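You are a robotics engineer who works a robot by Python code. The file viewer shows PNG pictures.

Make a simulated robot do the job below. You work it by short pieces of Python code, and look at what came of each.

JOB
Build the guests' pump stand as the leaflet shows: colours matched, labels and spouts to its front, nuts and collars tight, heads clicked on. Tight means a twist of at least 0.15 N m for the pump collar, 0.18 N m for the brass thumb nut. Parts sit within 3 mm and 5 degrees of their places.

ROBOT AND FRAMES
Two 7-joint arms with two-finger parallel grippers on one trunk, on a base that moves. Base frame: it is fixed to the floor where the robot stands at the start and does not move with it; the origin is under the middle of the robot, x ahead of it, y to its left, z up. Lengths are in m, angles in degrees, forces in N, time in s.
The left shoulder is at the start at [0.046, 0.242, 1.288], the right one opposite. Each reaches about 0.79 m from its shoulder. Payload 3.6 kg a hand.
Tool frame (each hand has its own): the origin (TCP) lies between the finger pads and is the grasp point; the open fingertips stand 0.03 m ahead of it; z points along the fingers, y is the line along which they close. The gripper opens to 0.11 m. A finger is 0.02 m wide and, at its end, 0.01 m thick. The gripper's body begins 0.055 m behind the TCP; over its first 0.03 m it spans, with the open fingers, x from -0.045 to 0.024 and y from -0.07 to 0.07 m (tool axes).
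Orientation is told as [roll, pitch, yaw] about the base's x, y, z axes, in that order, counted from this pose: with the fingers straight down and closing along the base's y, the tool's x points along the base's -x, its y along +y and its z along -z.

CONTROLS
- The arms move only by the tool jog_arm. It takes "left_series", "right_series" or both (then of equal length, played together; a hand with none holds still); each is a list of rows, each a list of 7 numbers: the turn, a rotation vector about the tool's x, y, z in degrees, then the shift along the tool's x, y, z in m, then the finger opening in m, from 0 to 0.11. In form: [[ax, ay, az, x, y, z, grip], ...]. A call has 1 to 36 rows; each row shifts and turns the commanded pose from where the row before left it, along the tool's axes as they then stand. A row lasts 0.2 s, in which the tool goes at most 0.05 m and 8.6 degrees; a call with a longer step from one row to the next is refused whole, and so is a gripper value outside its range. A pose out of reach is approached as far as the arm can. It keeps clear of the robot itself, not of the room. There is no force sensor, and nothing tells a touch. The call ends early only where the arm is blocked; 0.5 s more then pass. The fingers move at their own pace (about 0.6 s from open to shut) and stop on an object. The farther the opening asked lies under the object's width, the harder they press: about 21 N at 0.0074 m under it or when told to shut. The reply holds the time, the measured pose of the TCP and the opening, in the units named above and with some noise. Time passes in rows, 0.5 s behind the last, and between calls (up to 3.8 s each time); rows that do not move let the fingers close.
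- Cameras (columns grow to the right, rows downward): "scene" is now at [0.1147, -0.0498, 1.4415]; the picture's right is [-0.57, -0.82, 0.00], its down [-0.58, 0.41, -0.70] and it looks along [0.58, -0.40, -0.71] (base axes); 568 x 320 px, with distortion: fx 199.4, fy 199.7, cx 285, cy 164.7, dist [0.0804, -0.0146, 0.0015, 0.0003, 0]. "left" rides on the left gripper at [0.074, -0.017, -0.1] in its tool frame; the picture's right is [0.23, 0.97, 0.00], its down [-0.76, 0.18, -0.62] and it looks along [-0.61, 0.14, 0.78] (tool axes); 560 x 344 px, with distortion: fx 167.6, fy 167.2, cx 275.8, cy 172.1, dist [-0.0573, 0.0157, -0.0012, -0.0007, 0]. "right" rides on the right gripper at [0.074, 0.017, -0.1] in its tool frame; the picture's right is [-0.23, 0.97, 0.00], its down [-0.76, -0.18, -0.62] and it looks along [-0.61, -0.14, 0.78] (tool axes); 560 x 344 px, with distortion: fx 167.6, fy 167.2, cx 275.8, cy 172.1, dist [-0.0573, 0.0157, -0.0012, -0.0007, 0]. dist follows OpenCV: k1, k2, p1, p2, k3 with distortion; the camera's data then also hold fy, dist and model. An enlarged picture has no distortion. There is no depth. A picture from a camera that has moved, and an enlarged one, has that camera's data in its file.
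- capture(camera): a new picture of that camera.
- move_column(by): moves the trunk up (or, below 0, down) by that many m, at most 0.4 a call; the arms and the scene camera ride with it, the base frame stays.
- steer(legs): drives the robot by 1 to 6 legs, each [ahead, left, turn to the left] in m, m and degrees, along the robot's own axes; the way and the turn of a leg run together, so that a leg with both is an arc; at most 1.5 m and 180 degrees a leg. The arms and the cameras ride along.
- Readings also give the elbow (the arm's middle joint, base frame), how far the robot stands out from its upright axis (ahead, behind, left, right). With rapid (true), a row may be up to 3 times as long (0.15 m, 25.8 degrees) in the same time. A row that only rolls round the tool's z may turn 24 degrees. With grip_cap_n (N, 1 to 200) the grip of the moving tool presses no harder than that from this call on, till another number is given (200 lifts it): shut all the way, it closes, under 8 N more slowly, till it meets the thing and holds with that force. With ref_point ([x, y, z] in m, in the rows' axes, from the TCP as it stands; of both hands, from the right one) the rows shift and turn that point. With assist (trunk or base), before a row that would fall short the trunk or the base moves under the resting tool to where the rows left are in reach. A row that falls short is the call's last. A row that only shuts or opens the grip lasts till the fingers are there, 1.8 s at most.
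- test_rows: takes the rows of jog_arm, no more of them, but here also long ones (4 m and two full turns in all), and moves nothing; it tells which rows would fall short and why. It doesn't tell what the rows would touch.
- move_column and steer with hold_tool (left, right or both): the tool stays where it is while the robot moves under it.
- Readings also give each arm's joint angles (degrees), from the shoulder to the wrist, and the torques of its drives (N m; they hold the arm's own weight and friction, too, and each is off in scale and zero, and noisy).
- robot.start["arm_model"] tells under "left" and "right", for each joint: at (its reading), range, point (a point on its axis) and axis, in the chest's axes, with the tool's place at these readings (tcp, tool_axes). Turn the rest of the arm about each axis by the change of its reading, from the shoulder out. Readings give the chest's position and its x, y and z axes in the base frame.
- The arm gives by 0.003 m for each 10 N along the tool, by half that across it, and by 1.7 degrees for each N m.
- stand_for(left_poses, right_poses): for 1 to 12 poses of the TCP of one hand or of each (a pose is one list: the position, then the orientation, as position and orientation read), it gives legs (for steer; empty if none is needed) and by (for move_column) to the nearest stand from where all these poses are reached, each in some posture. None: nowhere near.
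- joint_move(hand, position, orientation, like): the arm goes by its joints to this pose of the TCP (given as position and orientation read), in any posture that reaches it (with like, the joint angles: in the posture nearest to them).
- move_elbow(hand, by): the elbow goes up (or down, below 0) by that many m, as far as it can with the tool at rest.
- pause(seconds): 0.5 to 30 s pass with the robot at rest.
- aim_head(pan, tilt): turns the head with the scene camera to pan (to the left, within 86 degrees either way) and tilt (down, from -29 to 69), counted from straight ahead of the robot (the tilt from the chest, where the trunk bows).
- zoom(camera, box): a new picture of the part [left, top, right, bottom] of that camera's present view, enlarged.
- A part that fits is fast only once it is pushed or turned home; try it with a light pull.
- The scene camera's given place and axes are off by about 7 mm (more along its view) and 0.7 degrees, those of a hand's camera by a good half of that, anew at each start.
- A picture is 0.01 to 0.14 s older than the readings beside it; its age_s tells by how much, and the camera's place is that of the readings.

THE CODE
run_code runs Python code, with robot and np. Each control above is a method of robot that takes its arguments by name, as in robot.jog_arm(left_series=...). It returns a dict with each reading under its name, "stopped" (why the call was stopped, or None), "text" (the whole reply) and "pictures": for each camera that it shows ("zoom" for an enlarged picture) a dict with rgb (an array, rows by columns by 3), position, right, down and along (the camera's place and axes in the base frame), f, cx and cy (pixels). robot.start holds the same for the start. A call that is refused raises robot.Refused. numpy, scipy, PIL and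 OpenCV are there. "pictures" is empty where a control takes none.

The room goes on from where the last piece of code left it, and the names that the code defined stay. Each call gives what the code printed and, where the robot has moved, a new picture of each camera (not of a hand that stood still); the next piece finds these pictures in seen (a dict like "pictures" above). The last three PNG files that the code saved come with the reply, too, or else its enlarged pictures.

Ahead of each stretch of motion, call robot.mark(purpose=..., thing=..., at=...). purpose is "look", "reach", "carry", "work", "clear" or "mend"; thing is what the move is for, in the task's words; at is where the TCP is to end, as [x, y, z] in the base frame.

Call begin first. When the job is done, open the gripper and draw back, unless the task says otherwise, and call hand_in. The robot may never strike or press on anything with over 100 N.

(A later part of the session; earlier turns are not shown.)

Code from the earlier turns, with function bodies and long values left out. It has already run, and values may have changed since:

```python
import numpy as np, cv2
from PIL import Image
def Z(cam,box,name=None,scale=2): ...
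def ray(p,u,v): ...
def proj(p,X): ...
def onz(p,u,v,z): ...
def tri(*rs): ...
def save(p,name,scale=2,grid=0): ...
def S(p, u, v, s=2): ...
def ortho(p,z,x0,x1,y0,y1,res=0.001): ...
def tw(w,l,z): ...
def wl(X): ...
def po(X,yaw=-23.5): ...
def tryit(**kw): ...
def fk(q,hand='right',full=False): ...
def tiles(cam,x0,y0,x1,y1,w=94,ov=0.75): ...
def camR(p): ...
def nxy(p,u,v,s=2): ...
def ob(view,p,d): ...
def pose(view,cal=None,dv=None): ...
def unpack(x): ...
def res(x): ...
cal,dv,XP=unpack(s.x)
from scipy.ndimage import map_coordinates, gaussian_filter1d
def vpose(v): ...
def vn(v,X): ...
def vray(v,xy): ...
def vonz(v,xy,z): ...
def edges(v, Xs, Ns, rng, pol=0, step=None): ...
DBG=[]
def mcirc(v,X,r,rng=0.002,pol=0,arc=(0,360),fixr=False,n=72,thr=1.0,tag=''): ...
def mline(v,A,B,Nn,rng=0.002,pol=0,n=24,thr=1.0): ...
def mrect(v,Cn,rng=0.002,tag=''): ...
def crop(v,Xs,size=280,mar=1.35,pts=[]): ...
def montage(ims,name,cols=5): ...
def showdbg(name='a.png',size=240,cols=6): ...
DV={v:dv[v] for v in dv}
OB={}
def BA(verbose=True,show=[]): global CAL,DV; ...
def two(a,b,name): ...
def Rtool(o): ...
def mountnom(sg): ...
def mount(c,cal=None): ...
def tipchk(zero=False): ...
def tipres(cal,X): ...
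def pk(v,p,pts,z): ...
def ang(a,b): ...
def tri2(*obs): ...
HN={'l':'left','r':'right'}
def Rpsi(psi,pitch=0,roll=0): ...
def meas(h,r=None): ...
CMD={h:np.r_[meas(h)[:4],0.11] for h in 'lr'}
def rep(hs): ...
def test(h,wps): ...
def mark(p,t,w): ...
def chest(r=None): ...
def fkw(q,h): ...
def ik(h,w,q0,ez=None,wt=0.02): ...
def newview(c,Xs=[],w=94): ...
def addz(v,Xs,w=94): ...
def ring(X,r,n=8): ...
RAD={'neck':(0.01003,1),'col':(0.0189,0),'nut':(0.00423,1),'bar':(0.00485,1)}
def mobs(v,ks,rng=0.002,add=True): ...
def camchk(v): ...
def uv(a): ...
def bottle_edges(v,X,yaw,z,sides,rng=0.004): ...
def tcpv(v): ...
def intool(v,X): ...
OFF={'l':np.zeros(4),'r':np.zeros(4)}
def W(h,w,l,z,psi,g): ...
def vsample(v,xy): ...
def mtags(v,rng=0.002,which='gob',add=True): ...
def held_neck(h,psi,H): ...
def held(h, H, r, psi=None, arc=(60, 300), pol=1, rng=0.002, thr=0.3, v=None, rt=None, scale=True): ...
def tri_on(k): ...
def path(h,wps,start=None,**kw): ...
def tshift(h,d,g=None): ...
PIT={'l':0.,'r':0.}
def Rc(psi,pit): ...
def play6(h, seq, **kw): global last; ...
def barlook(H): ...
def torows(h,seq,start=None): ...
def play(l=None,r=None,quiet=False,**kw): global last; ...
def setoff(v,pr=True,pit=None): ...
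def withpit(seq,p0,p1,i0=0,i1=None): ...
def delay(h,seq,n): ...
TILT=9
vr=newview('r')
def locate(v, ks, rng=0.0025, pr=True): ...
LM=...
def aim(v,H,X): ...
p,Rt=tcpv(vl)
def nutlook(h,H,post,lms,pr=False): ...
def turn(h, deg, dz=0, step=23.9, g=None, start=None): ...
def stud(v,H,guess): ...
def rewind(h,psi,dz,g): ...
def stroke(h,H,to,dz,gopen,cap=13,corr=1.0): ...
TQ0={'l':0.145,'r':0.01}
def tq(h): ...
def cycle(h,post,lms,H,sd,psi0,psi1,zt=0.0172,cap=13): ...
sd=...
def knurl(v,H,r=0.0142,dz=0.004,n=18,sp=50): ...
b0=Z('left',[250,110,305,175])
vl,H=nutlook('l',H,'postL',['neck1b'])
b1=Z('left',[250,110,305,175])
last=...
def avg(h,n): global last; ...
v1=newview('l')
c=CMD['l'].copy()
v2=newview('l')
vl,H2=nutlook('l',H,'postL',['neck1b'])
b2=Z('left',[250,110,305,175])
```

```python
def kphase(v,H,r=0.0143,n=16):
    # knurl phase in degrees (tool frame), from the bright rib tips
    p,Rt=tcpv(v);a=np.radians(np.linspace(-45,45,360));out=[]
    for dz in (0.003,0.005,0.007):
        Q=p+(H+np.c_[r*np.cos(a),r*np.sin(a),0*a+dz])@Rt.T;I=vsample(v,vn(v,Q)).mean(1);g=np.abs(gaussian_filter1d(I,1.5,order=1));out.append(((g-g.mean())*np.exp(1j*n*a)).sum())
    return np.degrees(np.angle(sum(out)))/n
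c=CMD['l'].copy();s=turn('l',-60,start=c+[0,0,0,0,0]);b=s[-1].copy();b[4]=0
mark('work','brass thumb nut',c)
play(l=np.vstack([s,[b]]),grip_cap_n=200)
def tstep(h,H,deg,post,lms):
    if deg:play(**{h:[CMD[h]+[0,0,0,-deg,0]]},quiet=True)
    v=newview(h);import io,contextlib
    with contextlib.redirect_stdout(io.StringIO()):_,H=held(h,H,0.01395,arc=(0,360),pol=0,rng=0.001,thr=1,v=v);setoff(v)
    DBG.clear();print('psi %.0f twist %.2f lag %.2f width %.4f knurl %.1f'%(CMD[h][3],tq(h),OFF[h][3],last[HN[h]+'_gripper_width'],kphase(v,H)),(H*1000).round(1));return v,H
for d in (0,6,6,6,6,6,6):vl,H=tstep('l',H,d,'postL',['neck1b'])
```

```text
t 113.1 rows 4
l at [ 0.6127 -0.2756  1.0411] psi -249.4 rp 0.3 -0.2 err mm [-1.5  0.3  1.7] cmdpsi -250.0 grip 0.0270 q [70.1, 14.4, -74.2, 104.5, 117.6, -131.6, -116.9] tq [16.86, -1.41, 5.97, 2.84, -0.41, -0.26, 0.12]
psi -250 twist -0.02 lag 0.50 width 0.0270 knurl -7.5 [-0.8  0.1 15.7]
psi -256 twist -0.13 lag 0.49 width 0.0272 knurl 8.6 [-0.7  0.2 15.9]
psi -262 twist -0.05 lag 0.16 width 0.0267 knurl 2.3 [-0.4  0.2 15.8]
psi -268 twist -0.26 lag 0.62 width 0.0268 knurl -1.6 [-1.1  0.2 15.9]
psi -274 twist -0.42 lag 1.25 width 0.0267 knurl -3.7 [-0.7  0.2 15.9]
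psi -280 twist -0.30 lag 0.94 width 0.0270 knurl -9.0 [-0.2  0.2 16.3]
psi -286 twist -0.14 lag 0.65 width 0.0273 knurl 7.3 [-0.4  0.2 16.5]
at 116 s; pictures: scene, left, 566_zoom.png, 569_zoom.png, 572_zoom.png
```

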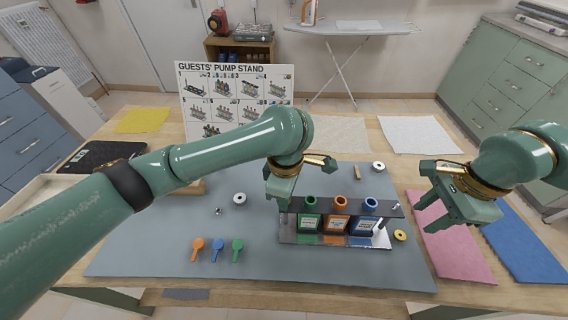

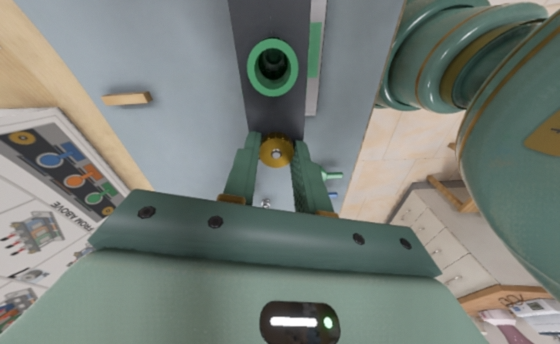

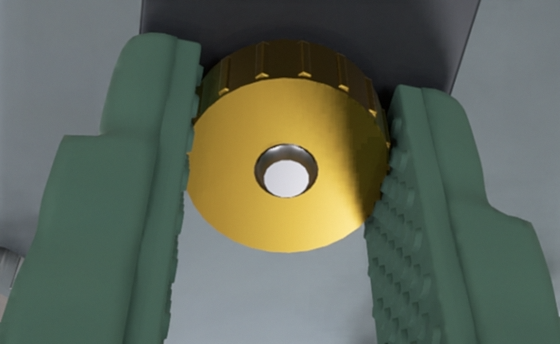

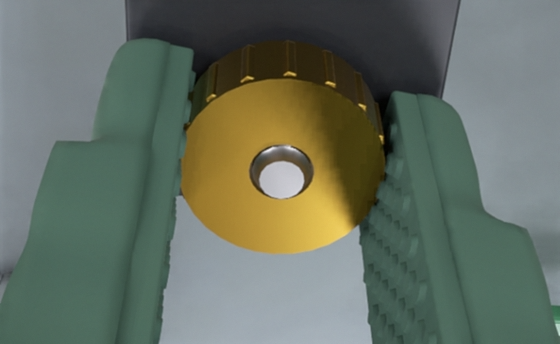

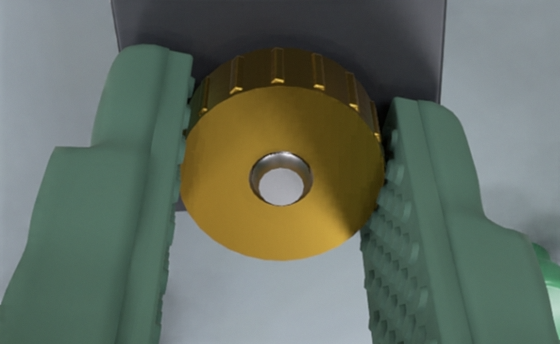

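```python
print(wl(XP['p3']),wl(XP['p2']),wl(XP['p1']))
c=CMD['l'].copy();c[4]=0.04;p3=wl(XP['p3']);tl=[p3[0],p3[1],1.095,-90,0.034]
sl=np.vstack([[c],path('l',[[c[0],c[1],1.10,c[3]+20,0.04],tl],blend=0.025,start=c)])
setoff(vr);n=wl(XP['nutR']);ax=wl(Rc(-90,TILT)@[0,0,1]);g=n-[0,0,0.0055]-ax*0.0232
sr=path('r',[W('r',g[0],g[1],g[2],-90,0.044)],v=0.02);print(g,len(sl),len(sr))
mark('reach','brass thumb nut (right) and pump',sr[-1])
play(l=sl,r=sr)
vr,HR=held('r',Rc(-90,TILT).T@(XP['nutR']-tw(*g)),0.01395,arc=(0,360),pol=0,rng=0.003,thr=1);setoff(vr)
p,Rt=tcpv(vr);print('knurl centre in tool',(HR+Rt.T@[0,0,-0.0055])*1000)
vl=newview('l');mobs(vl,['colL'],0.003);showdbg();pl=Z('left',[215,60,335,160],'b.png');Z('scene',[380,170,480,250],'c.png')
```

```text
[0.7143 0.0123 1.0337] [0.7146 0.0726 1.033 ] [0.714  0.1326 1.0331]
r18 true-cmd mm [ 0.49 -0.12  1.33] deg [ 0.17 -0.12  0.11]
[ 0.5937 -0.5843  0.9293] 26 6
t 122.0 rows 26
l at [0.7122 0.0137 1.0964] psi -89.4 rp 0.1 -0.1 err mm [-2.2  1.5  1.4] cmdpsi -90.0 grip 0.0340 q [94.0, 54.3, -90.1, 96.7, 125.0, -108.9, -11.9] tq [16.1, -0.94, 5.92, 0.28, -0.1, 0.16, 0.17]
r at [ 0.5922 -0.5854  0.927 ] psi -89.9 rp 0.1 9.1 err mm [-1.  -1.2 -1. ] cmdpsi -90.1 grip 0.0441 q [57.4, 66.5, -79.8, 114.5, -129.9, 80.3, -65.4] tq [10.53, 3.31, 6.57, 2.32, 0.13, -0.05, 0.01]
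no fit
r19 true-cmd mm [ 0.66 -1.52  1.14] deg [ 0.08 -0.07  0.17]
Traceback (most recent call last):
  File "code69", line 9, in <module>
    p,Rt=tcpv(vr);print('knurl centre in tool',(HR+Rt.T@[0,0,-0.0055])*1000)
                                                ~~^~~~~~~~~~~~~~~~~~~
TypeError: unsupported operand type(s) for +: 'NoneType' and 'float'
at 122 s; pictures: scene, right, left, 576_zoom.png
```

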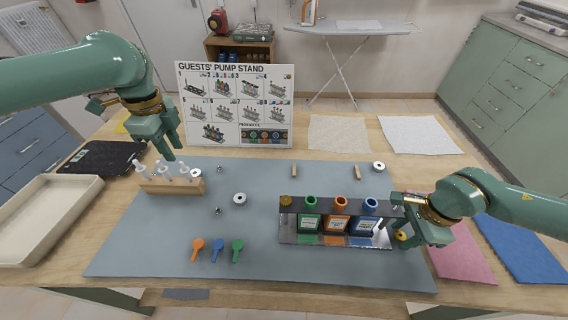

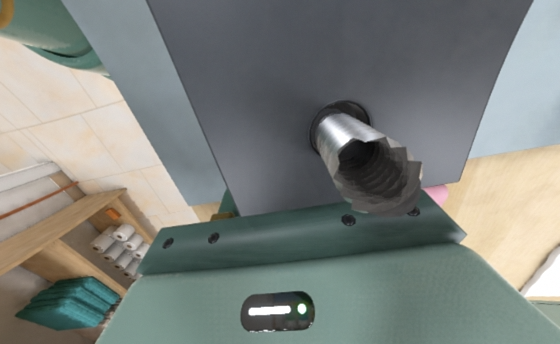

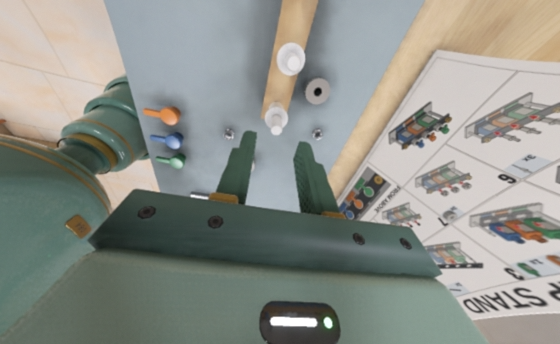

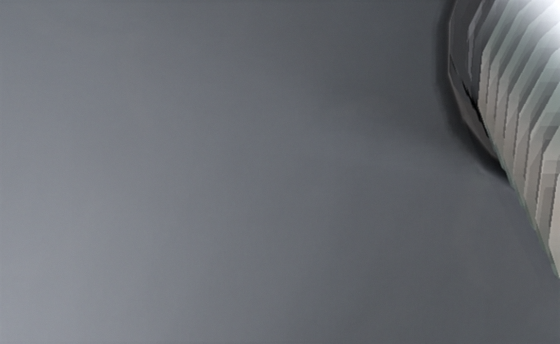

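```python
vs=newview('s');mobs(vs,['nutR','g','o','b','neck3b'],add=False)
vl=newview('l');mobs(vl,['colL'],0.003);showdbg();Z('scene',[372,185,442,255],'c.png');pl=Z('left',[225,35,345,145],'b.png')
```

```text
s14 nutR r 4.28 inl 1.00 [-0.09  0.01  0.  ]
s14 g True [18.5 51.8 18.4 52.1] [1.0, 1.0, 1.0, 1.0] [-0.26  0.48 -0.  ]
s14 o True [18.8 52.3 18.7 52.6] [1.0, 1.0, 1.0, 1.0] [-0.22  0.35  0.  ]
s14 b True [18.6 52.3 18.4 52.3] [1.0, 1.0, 1.0, 1.0] [-0.11  0.35 -0.  ]
s14 neck3b r 10.06 inl 1.00 [-0.93  0.83  0.  ]
l42 colL r 18.97 inl 0.94 [-0.34  0.    0.  ]
at 122 s; pictures: a.png, c.png, b.png
```

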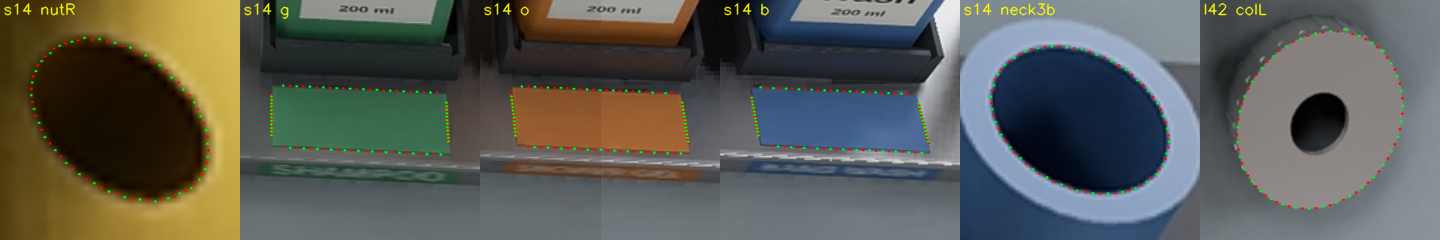

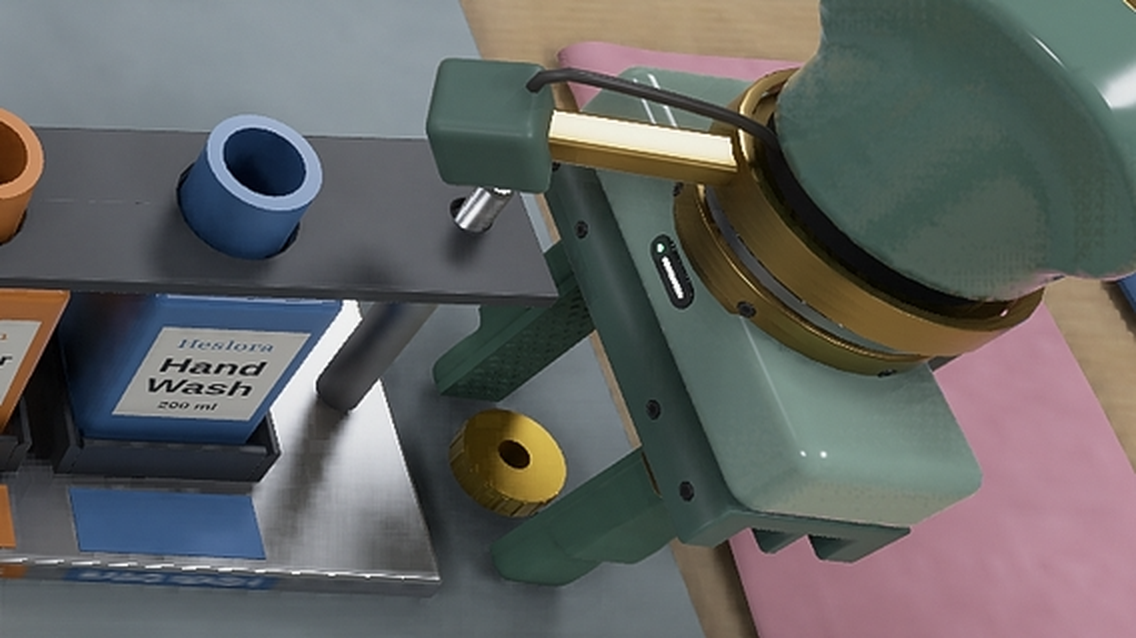

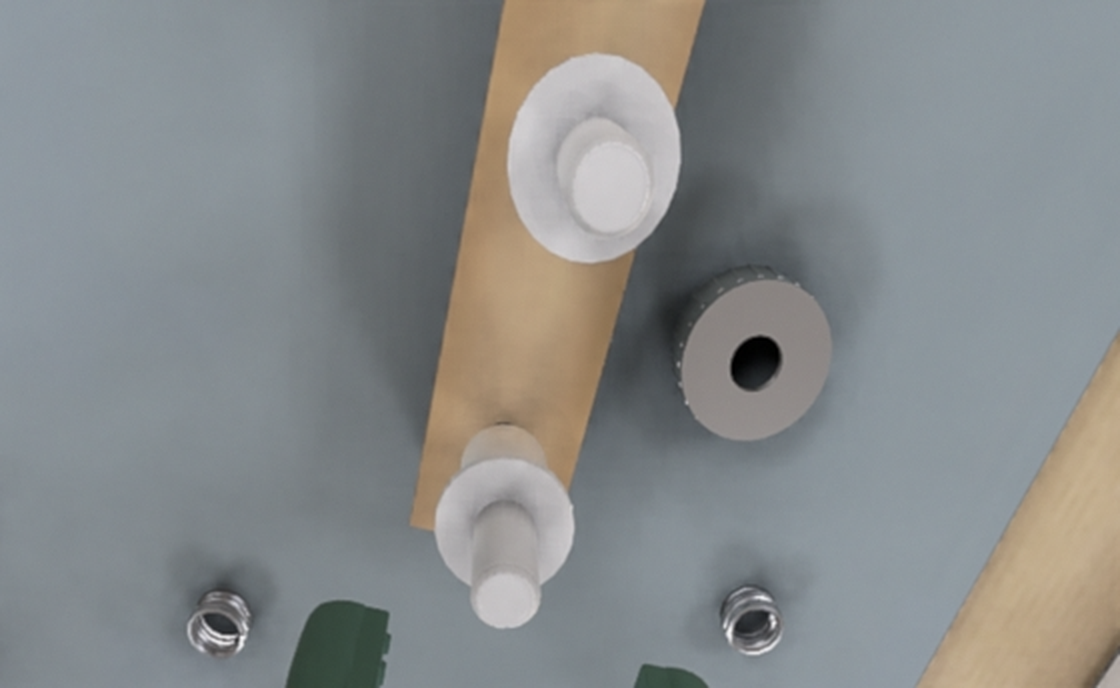

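```python
c=CMD['r'].copy();a=c+[0.0003,0.001,0,0,0];a[4]=0.036;b=a.copy();b[4]=0
mark('reach','brass thumb nut',a)
play(r=[a,b],grip_cap_n=200)
if 0.024<last['right_gripper_width']<0.030:
    P_=wl(XP['postR']);tg=[P_[0],P_[1]-0.0036,1.088,-90,0];up=b[:3]-ax*0.15
    mark('carry','brass thumb nut',tg)
    play(r=path('r',[[*up,-90,0],[tg[0],tg[1],1.098,-90,0],tg],v=0.03,blend=[0.02,0.008]))
    vr,HR=held('r',Rc(-90,TILT).T@(XP['nutR']-tw(*g)),0.01395,arc=(0,360),pol=0,rng=0.003,thr=1)
    showdbg();pr=Z('right',[215,20,345,180],'b.png')
```

```text
t 122.6 rows 2
r at [ 0.5927 -0.5839  0.9277] psi -89.9 rp 0.0 9.1 err mm [-0.8 -0.7 -0.3] cmdpsi -90.1 grip 0.0269 q [57.5, 66.3, -79.8, 114.5, -129.9, 80.5, -65.3] tq [11.07, 3.36, 6.64, 2.36, 0.15, -0.09, 0.0]
t 125.0 rows 10
r at [ 0.6131 -0.538   1.0871] psi -90.0 rp 0.0 9.1 err mm [ 0.1  2.6 -0.9] cmdpsi -90.0 grip 0.0269 q [76.7, 62.4, -71.8, 121.7, -124.9, 107.7, -66.7] tq [11.91, 1.77, 7.31, 1.0, 0.11, -0.15, 0.04]
in tool mm [ 0.83 -0.09 16.03] r 13.95 inl 0.86 at [ 0.613  -0.5368  1.0717]
at 125 s; pictures: scene, right, a.png, b.png
```

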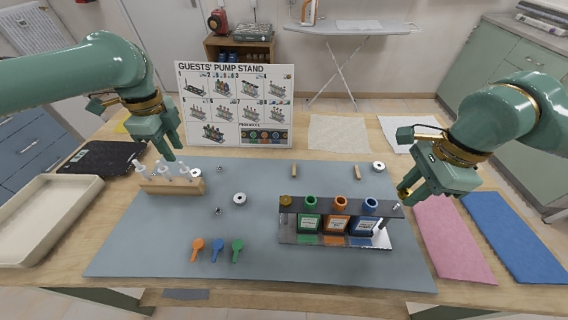

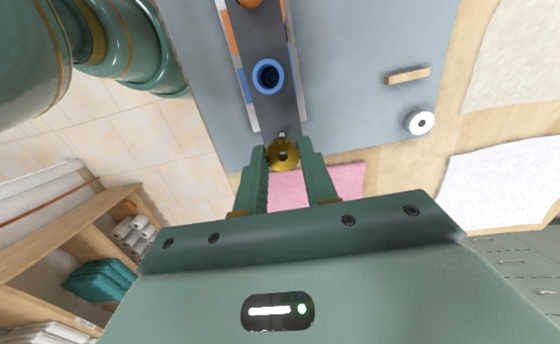

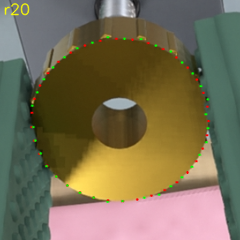

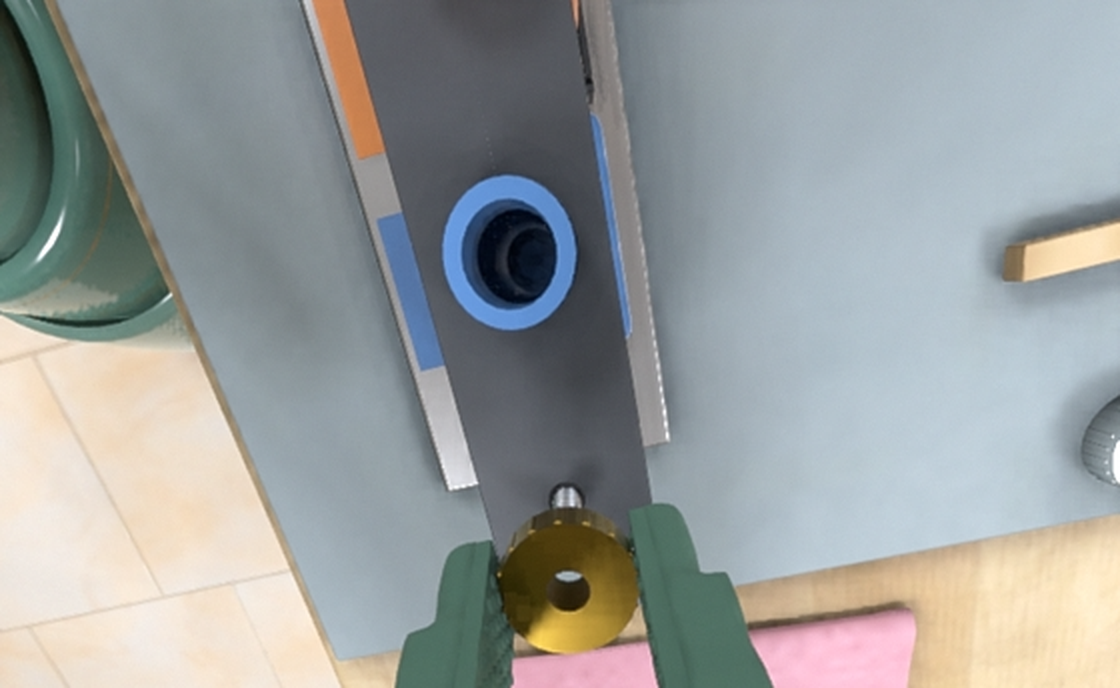

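```python
RAD['post']=(0.00303,0);LM['postR']=(0.00303,0)
def restand(ks,ref=('colM','colR'),upd=True):
    v=newview('s');DV[v]=DV['s11'].copy();b=[]
    for k in ref:
        addz(v,ring(XP[k],.02));m=mcirc(v,XP[k],*[LM[k][0],0.0015,LM[k][1]])
        if m and m['inl']>.8:b.append(m['X']-vonz('s11',OB['s11',k][0],XP[k][2])[0])
    b=np.mean(b,0) if b else np.zeros(3);print('view bias',(wl(b)*1000).round(2))
    for k in ks:
        addz(v,ring(XP[k],LM[k][0]+.003));m=mcirc(v,XP[k],LM[k][0],0.0015,LM[k][1],tag=k)
        if m and m['inl']>.7:
            X=m['X']-b-BIAS.get(k,0);print(k,wl(X),'moved',(wl(X-XP[k])*1000).round(2),'r %.2f'%(m['r']*1000))
            if upd:XP[k]=X
        else:print(k,'no fit')
    return v
for k in ['neck2b','neck3b']:XP[k][2]=XP['neck1b'][2]
BIAS={k:vonz('s11',OB['s11',k][0],XP[k][2])[0]-XP[k] for k in ['neck1b','postR']};print(BIAS)
BIAS['neck2b']=BIAS['neck1b'];BIAS['neck3b']=(BIAS['neck1b']+BIAS['postR'])/2
vs=restand(['neck1b','neck2b','neck3b','postR'])
locate(vr,['neck3b','colR']);p,Rt=tcpv(vr);NBR=HR+Rt.T@[0,0,-0.0155]
m=mcirc(vs,p+Rt@HR,0.0043,0.0015,1) if not addz(vs,ring(p+Rt@HR,.015)) else None
print('nut by hand cam',wl(p+Rt@HR),'by scene',m and (wl(m['X']),m['inl']))
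e=aim(vr,NBR,XP['postR']);a=CMD['r']+[e[0],e[1],e[2]+0.003,0,0]
mark('carry','brass thumb nut',a)
play(r=path('r',[CMD['r']+[e[0],e[1],-0.01,0,0],a],v=0.012,vend=0.004,blend=.003))
vr=newview('r');locate(vr,['neck3b','colR']);e=aim(vr,NBR,XP['postR']);showdbg();Z('scene',[375,178,425,222],'c.png')
```

```text
{'neck1b': array([-0.0001, -0.0001,  0.    ]), 'postR': array([ 0.0001, -0.0001,  0.    ])}
view bias [-0.12  0.08  0.  ]
neck1b [ 0.6128 -0.3359  1.0306] moved [-0.27  0.56  0.  ] r 10.09
neck2b [ 0.6141 -0.4064  1.0306] moved [0.28 0.57 0.  ] r 10.08
neck3b [ 0.6138 -0.476   1.0306] moved [-0.48  0.7   0.  ] r 10.07
postR [ 0.6131 -0.5366  1.026 ] moved [0.12 0.37 0.  ] r 3.03
  neck3b r 10.09 inl 1.00 [ 1.05  1.16 -0.42]
  colR r 18.98 inl 0.99 [ 2.32  0.96 -0.12]
nut by hand cam [ 0.6142 -0.5357  1.0721] by scene (array([ 0.6139, -0.5358,  1.0721]), np.float64(0.875))
target - part mm [ -1.1   -0.89 -30.64]
t 126.0 rows 3
r at [ 0.6111 -0.5419  1.0604] psi -90.0 rp 0.0 9.1 err mm [-0.8 -0.4  0. ] cmdpsi -90.0 grip 0.0269 q [73.0, 62.8, -72.9, 121.5, -126.5, 103.6, -65.8] tq [11.72, 1.35, 7.18, 1.37, 0.02, -0.13, 0.03]
  neck3b r 10.11 inl 1.00 [ 0.86  1.25 -0.74]
  colR r 19.00 inl 1.00 [ 1.61  0.84 -0.42]
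target - part mm [ 0.31  1.5  -3.28]
at 126 s; pictures: scene, right, a.png, c.png
```

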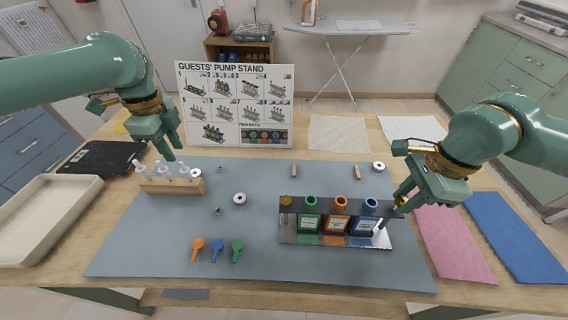

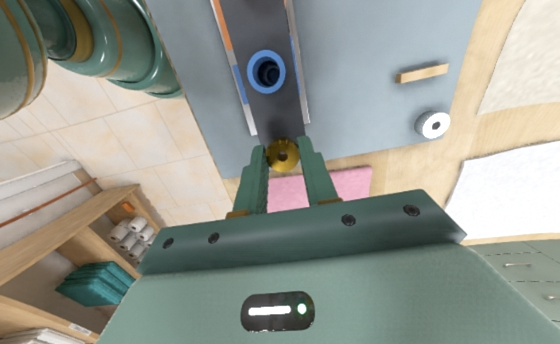

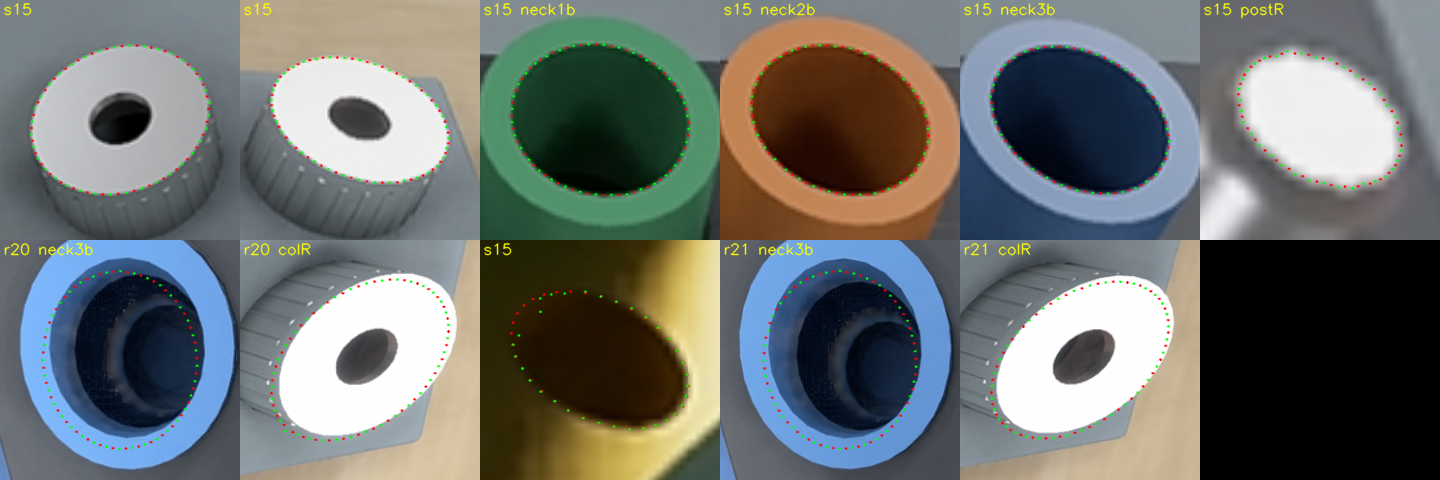

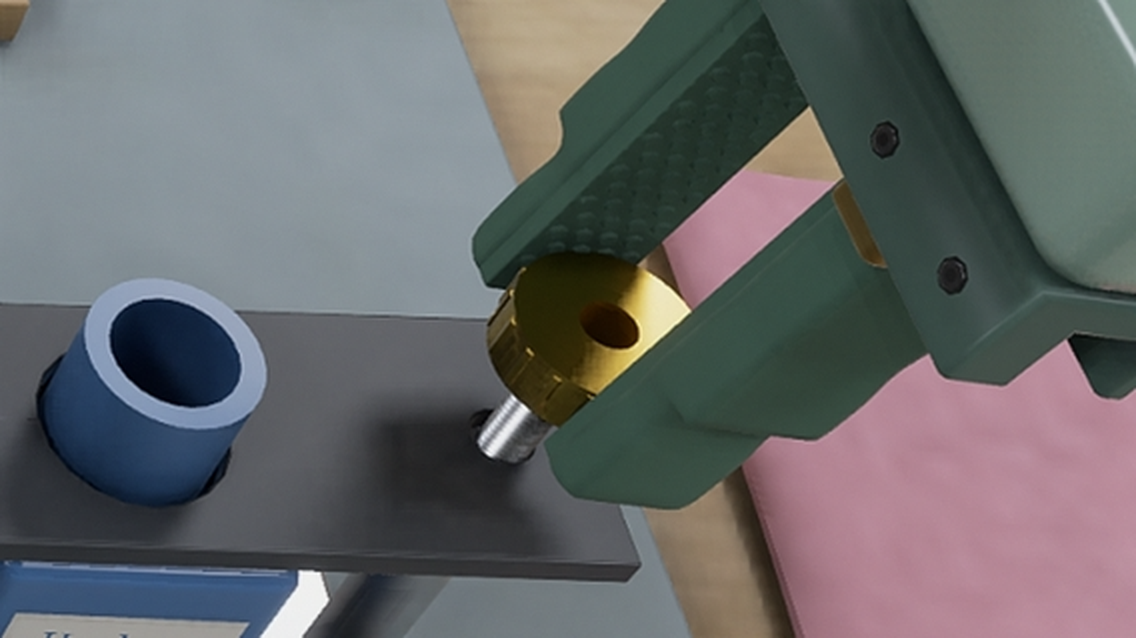

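```python
def nudge(h,e,dz):
    a=CMD[h]+[e[0],e[1],dz*.5,0,0];play(**{h:[a,a+[0,0,dz*.5,0,0]]},quiet=True)
mark('work','brass thumb nut',CMD['r']+[0,0,-0.016,0,0])
nudge('r',e,-0.0018)
vr=newview('r');locate(vr,['neck3b'],pr=False);e=aim(vr,NBR,XP['postR'])
if np.hypot(*e[:2])<0.0009:
    c=CMD['r']+[e[0]*.7,e[1]*.7,0,0,0];tot=e[2]-0.0125-0.0005
    play(r=[c+[0,0,tot*f,0,0] for f in (.1,.25,.45,.65,.85,1)])
    vr,HR=nutlook('r',HR,'postR',['neck3b'])
showdbg();Z('scene',[375,178,425,222],'c.png');Z('right',[255,115,315,180],'b.png')
```

```text
target - part mm [ 0.81 -0.91 -1.2 ]
at 127 s; pictures: scene, a.png, c.png, b.png
```

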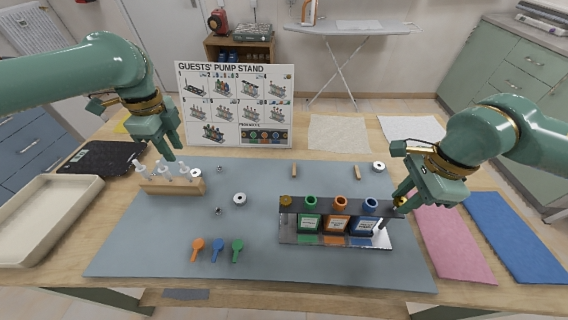

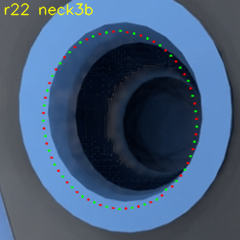

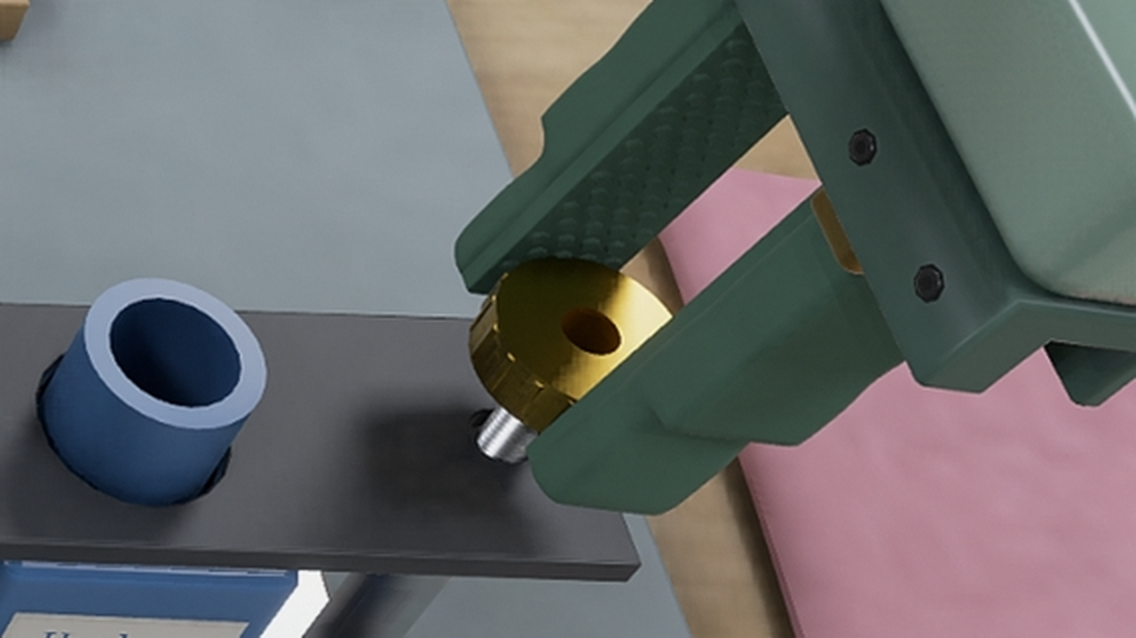

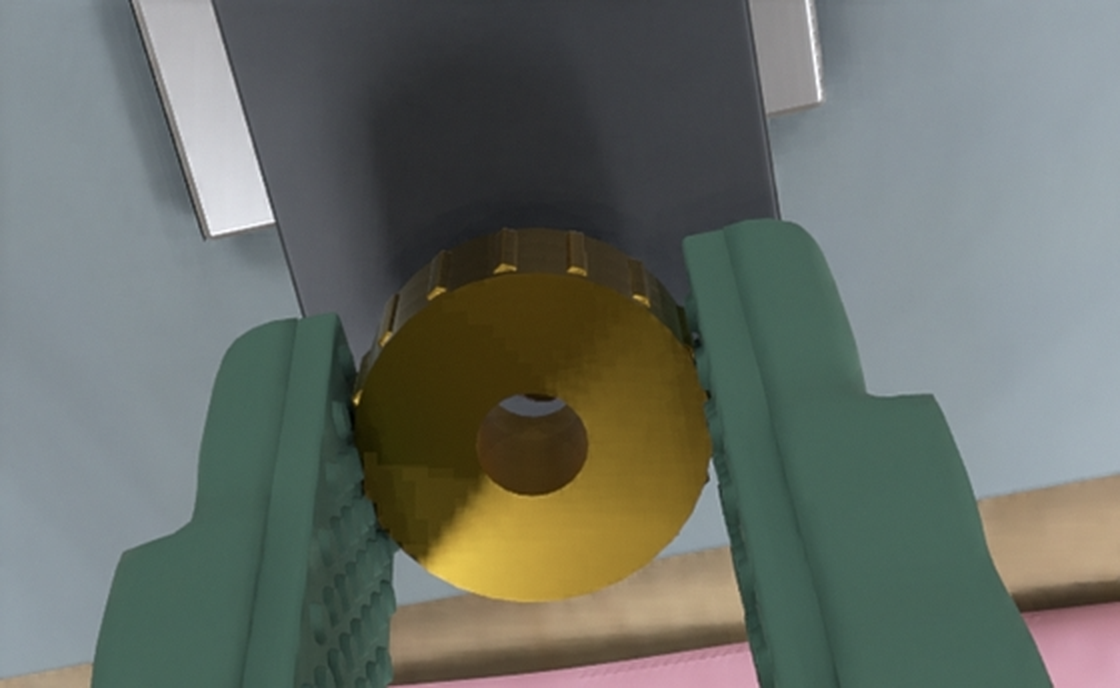

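```python
c=CMD['r']+[e[0]*.7,e[1]*.5,0,0,0];tot=e[2]-0.0125
play(r=[c+[0,0,tot*f,0,0] for f in (.06,.2,.4,.62,.85,1)])
vr,HR=nutlook('r',HR,'postR',['neck3b'])
showdbg();Z('scene',[375,178,425,222],'c.png');Z('right',[255,115,315,180],'b.png')
```

```text
t 128.2 rows 6
r at [ 0.6129 -0.5401  1.0453] psi -89.9 rp 0.0 9.1 err mm [0.1 0.3 0.4] cmdpsi -90.0 grip 0.0269 q [71.3, 62.4, -73.5, 120.9, -127.5, 101.6, -65.2] tq [11.71, 2.42, 7.24, 1.04, 0.14, -0.14, 0.01]
in tool mm [ 0.79 -0.1  16.17] r 13.95 inl 0.85 at [ 0.6133 -0.5369  1.0297]
  landmarks 1 top over stud top 3.76 off axis [ 0.16 -0.3 ] tcp-cmd [0.61 0.18 0.7 ]
at 128 s; pictures: scene, right, a.png, c.png, b.png
```

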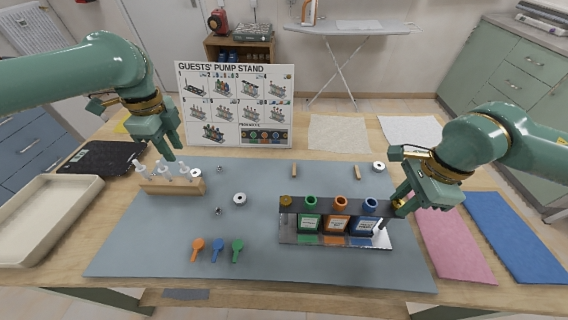

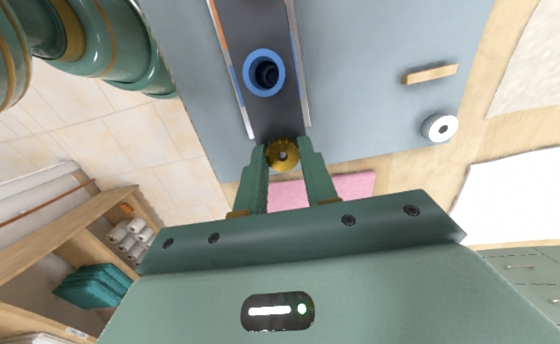

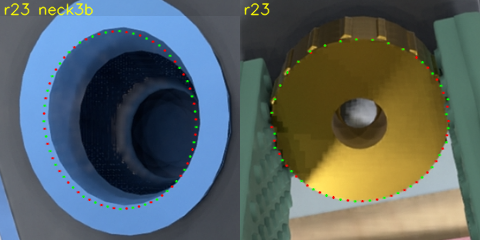

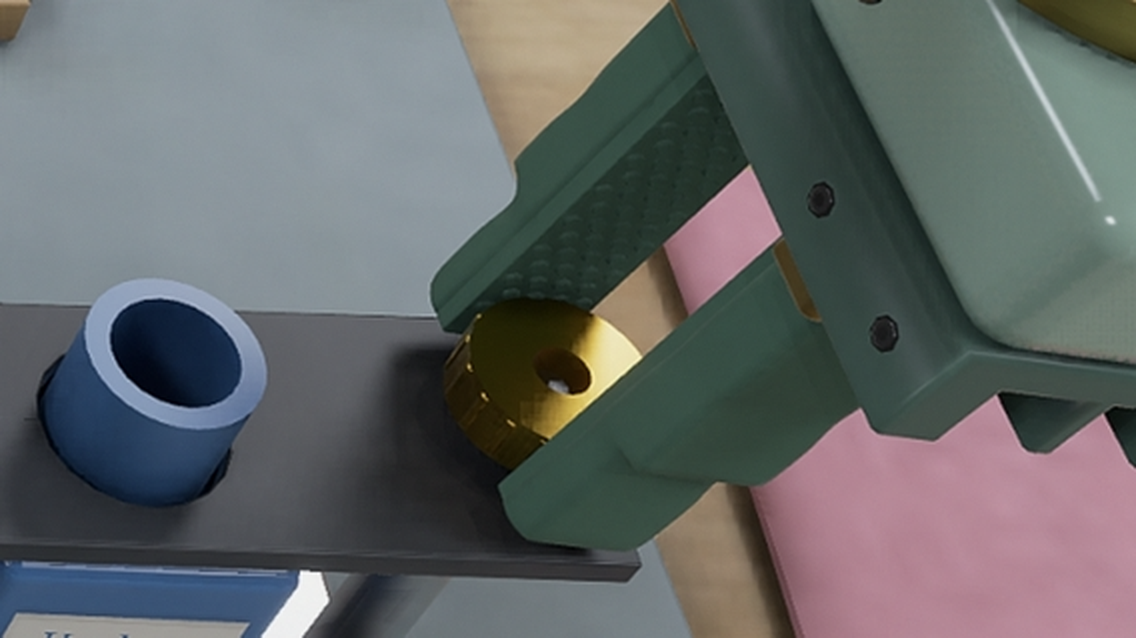

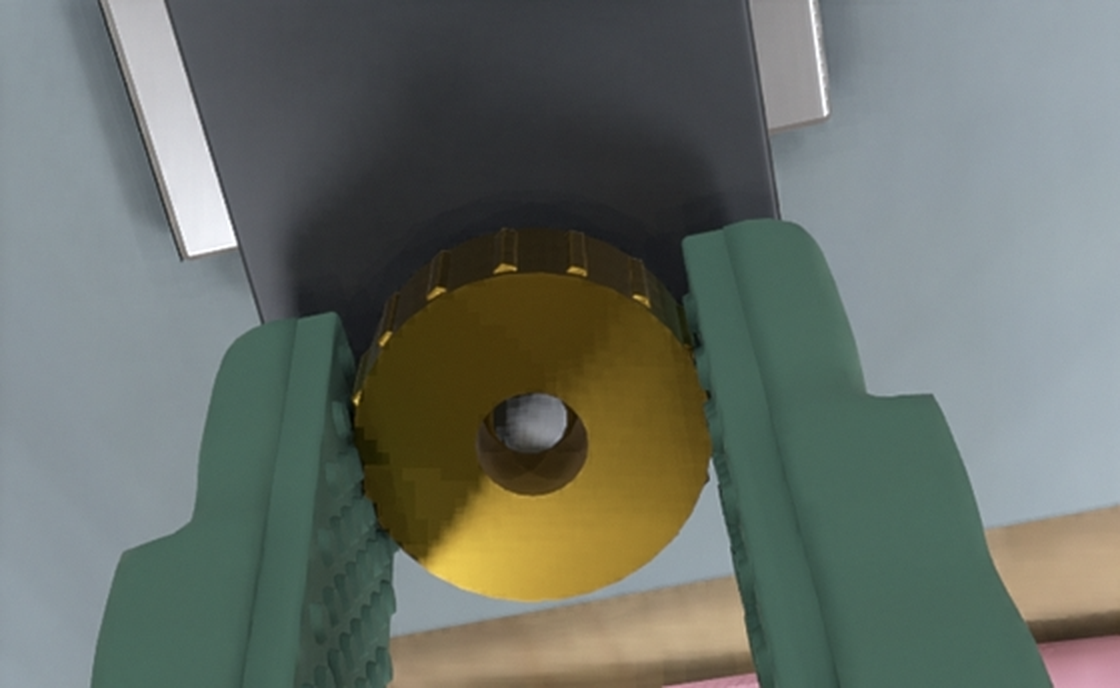

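```python
c=np.r_[CMD['r'],PIT['r']];P_=wl(XP['postR']);e=np.r_[P_[0]-0.0004,P_[1],1.0455,-90,0.037,0]
a=c.copy();a[4]=0.037
s=np.vstack([[a,a+(e-a)*.5,e],np.c_[turn('r',-100,start=e[:5]),np.zeros(5)]]);print(s[:,3])
print(robot.test_rows(right_series=torows('r',np.vstack([s,np.c_[turn('r',345,start=s[-1][:5]),np.zeros(15)]])))['text'])
mark('work','brass thumb nut',e)
play(r=s)
vr,H=nutlook('r',np.array([0,0,0.017]),'postR',['neck3b','colR']);sd=stud(vr,H,0.0035);showdbg()
print([l for l in last['text'].split('\n') if 'allow' in l])
```

```text
[-90. -90. -90. -70. -50. -30. -10.  10.]
every row is in reach
t 130.6 rows 8
r at [ 0.612  -0.5362  1.0454] psi 10.1 rp 0.0 0.0 err mm [-0.7  0.4 -0.1] cmdpsi 10.0 grip 0.0370 q [89.8, 58.0, -95.2, 121.7, -127.9, 100.6, -157.3] tq [13.26, 0.43, 7.2, 0.76, 0.09, 0.06, -0.02]
in tool mm [-1.11  0.63 16.07] r 13.95 inl 0.86 at [ 0.6133 -0.5364  1.0292]
  landmarks 1 top over stud top 3.27 off axis [0.16 0.21] tcp-cmd [-0.47 -0.61 -0.21]
stud top below nut top 3.49 mm, side 0.02, inl 1.00
["right joints allow a turn about the tool's z of: [350.0, -20.0]"]
at 131 s; pictures: scene, right, a.png
```

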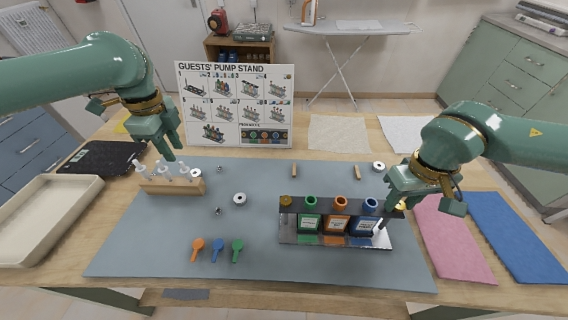

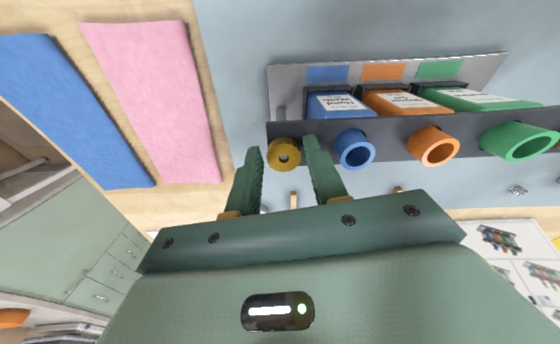

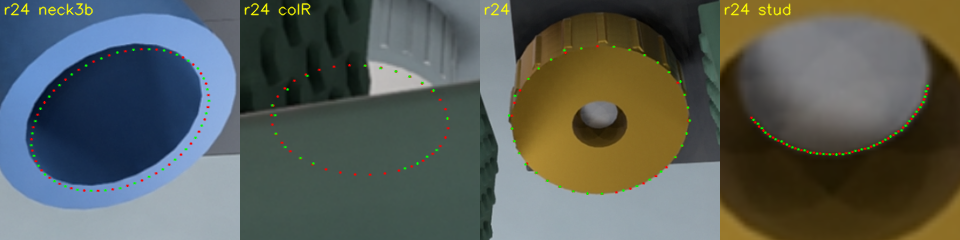

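```python
mark('work','brass thumb nut',CMD['r']+[0,0,-0.005,0,0])
a=tshift('r',[H[0]*.7,H[1]*.7,-0.0008]);b=a.copy();b[4]=0;b2=b+[0,0,-0.0015,0,0]
play(r=np.vstack([[a,b,b2],turn('r',345,dz=-0.0008,start=b2)]),grip_cap_n=200)
vr,H=nutlook('r',H*[0,0,1],'postR',['neck3b']);s2=stud(vr,H,sd-0.0011);print('sank %.2f twist %.2f'%((sd-s2)*1000,tq('r')))
ok=sd-s2>0.0008;sd=s2
def cycle(h,post,lms,H,sd,psi0,psi1,zt=0.0172,dz0=0.):
    play(**{h:rewind(h,psi0,dz0,0.037)},quiet=True)
    v,H=nutlook(h,H,post,lms)
    if np.abs(H[:2]).max()>0.002:print('off centre');return None,H,sd
    a=tshift(h,[H[0]*.5,H[1]*.5,(H[2]-zt)*.7]);b=a.copy();b[4]=0
    play(**{h:np.vstack([[a,b],turn(h,b[3]-psi1,dz=-0.00125*(b[3]-psi1)/360,start=b)])})
    v,H=nutlook(h,H*[0,0,1],post,lms);s2=stud(v,H,sd-0.00125*(psi0-psi1)/360);print('sank %.2f twist %.2f'%((sd-s2)*1000,tq(h)));return v,H,s2
if ok:
  for i in range(3):
    s_old=sd;vr,H,sd=cycle('r','postR',['neck3b'],H,sd,15,-335,dz0=0.001 if i==0 else 0)
    if vr is None or s_old-sd<0.0011 or abs(tq('r'))>0.15:break
showdbg();Z('right',[255,115,315,180],'b.png')
```

```text
t 135.0 rows 19
r at [ 0.6127 -0.5356  1.0447] psi -335.4 rp 0.1 0.1 err mm [-0.7  0.4  0.7] cmdpsi -335.0 grip 0.0268 q [54.6, 51.7, -52.6, 121.2, -157.3, 133.4, 165.0] tq [11.22, 2.51, 6.36, 0.95, -0.52, -0.16, 0.04]
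in tool mm [-0.75 -0.08 17.26] r 13.95 inl 0.85 at [ 0.6133 -0.5363  1.0277]
  landmarks 1 top over stud top 1.77 off axis [0.24 0.34] tcp-cmd [-0.72 -0.51  0.99]
stud top below nut top 2.27 mm, side 0.02, inl 1.00
sank 1.22 twist 0.03
in tool mm [-0.79 -0.29 16.98] r 13.95 inl 0.89 at [ 0.6133 -0.5365  1.0282]
  landmarks 1 top over stud top 2.20 off axis [0.14 0.12] tcp-cmd [-1.04 -0.43  0.14]
t 143.2 rows 18
r at [ 0.612  -0.5388  1.0434] psi -335.3 rp 0.2 0.3 err mm [-1.8 -2.7 -0.5] cmdpsi -335.0 grip 0.0265 q [54.3, 51.5, -52.5, 121.1, -157.9, 134.1, 164.5] tq [14.17, 1.63, 8.13, 0.98, -1.51, -1.21, 0.04]
in tool mm [-1.94 -0.03 17.38] r 13.71 inl 0.83 at [ 0.6134 -0.5362  1.0265]
  landmarks 1 top over stud top 0.54 off axis [0.34 0.38] tcp-cmd [-2.03 -0.94 -0.06]
stud top below nut top 1.08 mm, side 0.05, inl 1.00
sank 1.19 twist 0.03
in tool mm [-0.28 -0.31 17.46] r 13.95 inl 0.89 at [ 0.6134 -0.5364  1.0267]
  landmarks 1 top over stud top 0.75 off axis [0.25 0.2 ] tcp-cmd [-0.8  -0.19  0.23]
t 151.5 rows 18
r at [ 0.6144 -0.5362  1.0431] psi -335.2 rp 0.1 0.2 err mm [ 0.4 -0.   0.6] cmdpsi -335.0 grip 0.0268 q [55.1, 51.9, -53.7, 121.0, -156.4, 132.2, 165.8] tq [13.44, 2.46, 7.31, 1.44, -0.37, -0.21, 0.02]
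in tool mm [-0.12 -0.07 17.33] r 13.95 inl 0.78 at [ 0.6135 -0.5363  1.0255]
  landmarks 1 top over stud top -0.47 off axis [0.37 0.34] tcp-cmd [-0.61 -0.08  0.27]
stud top below nut top -0.14 mm, side 0.01, inl 1.00
sank 1.23 twist 0.01
in tool mm [ 0.31 -0.02 17.97] r 13.95 inl 0.86 at [ 0.6134 -0.5363  1.0254]
  landmarks 1 top over stud top -0.59 off axis [0.32 0.34] tcp-cmd [-0.33 -0.01  0.79]
t 160.1 rows 18
r at [ 0.6115 -0.5374  1.0421] psi -335.0 rp -0.2 0.1 err mm [-2.3 -1.2  1.3] cmdpsi -335.0 grip 0.0264 q [55.1, 52.1, -54.3, 121.1, -156.2, 131.4, 166.3] tq [13.6, 2.57, 6.92, 0.81, -1.04, -0.36, 0.2]
in tool mm [-1.71 -0.08 17.4 ] r 14.25 inl 0.76 at [ 0.6135 -0.5364  1.0245]
  landmarks 1 top over stud top -1.49 off axis [0.41 0.25] tcp-cmd [-1.87 -0.7   1.09]
stud top below nut top -1.27 mm, side 0.04, inl 1.00
sank 1.13 twist 0.19
at 160 s; pictures: scene, right, a.png, b.png
```

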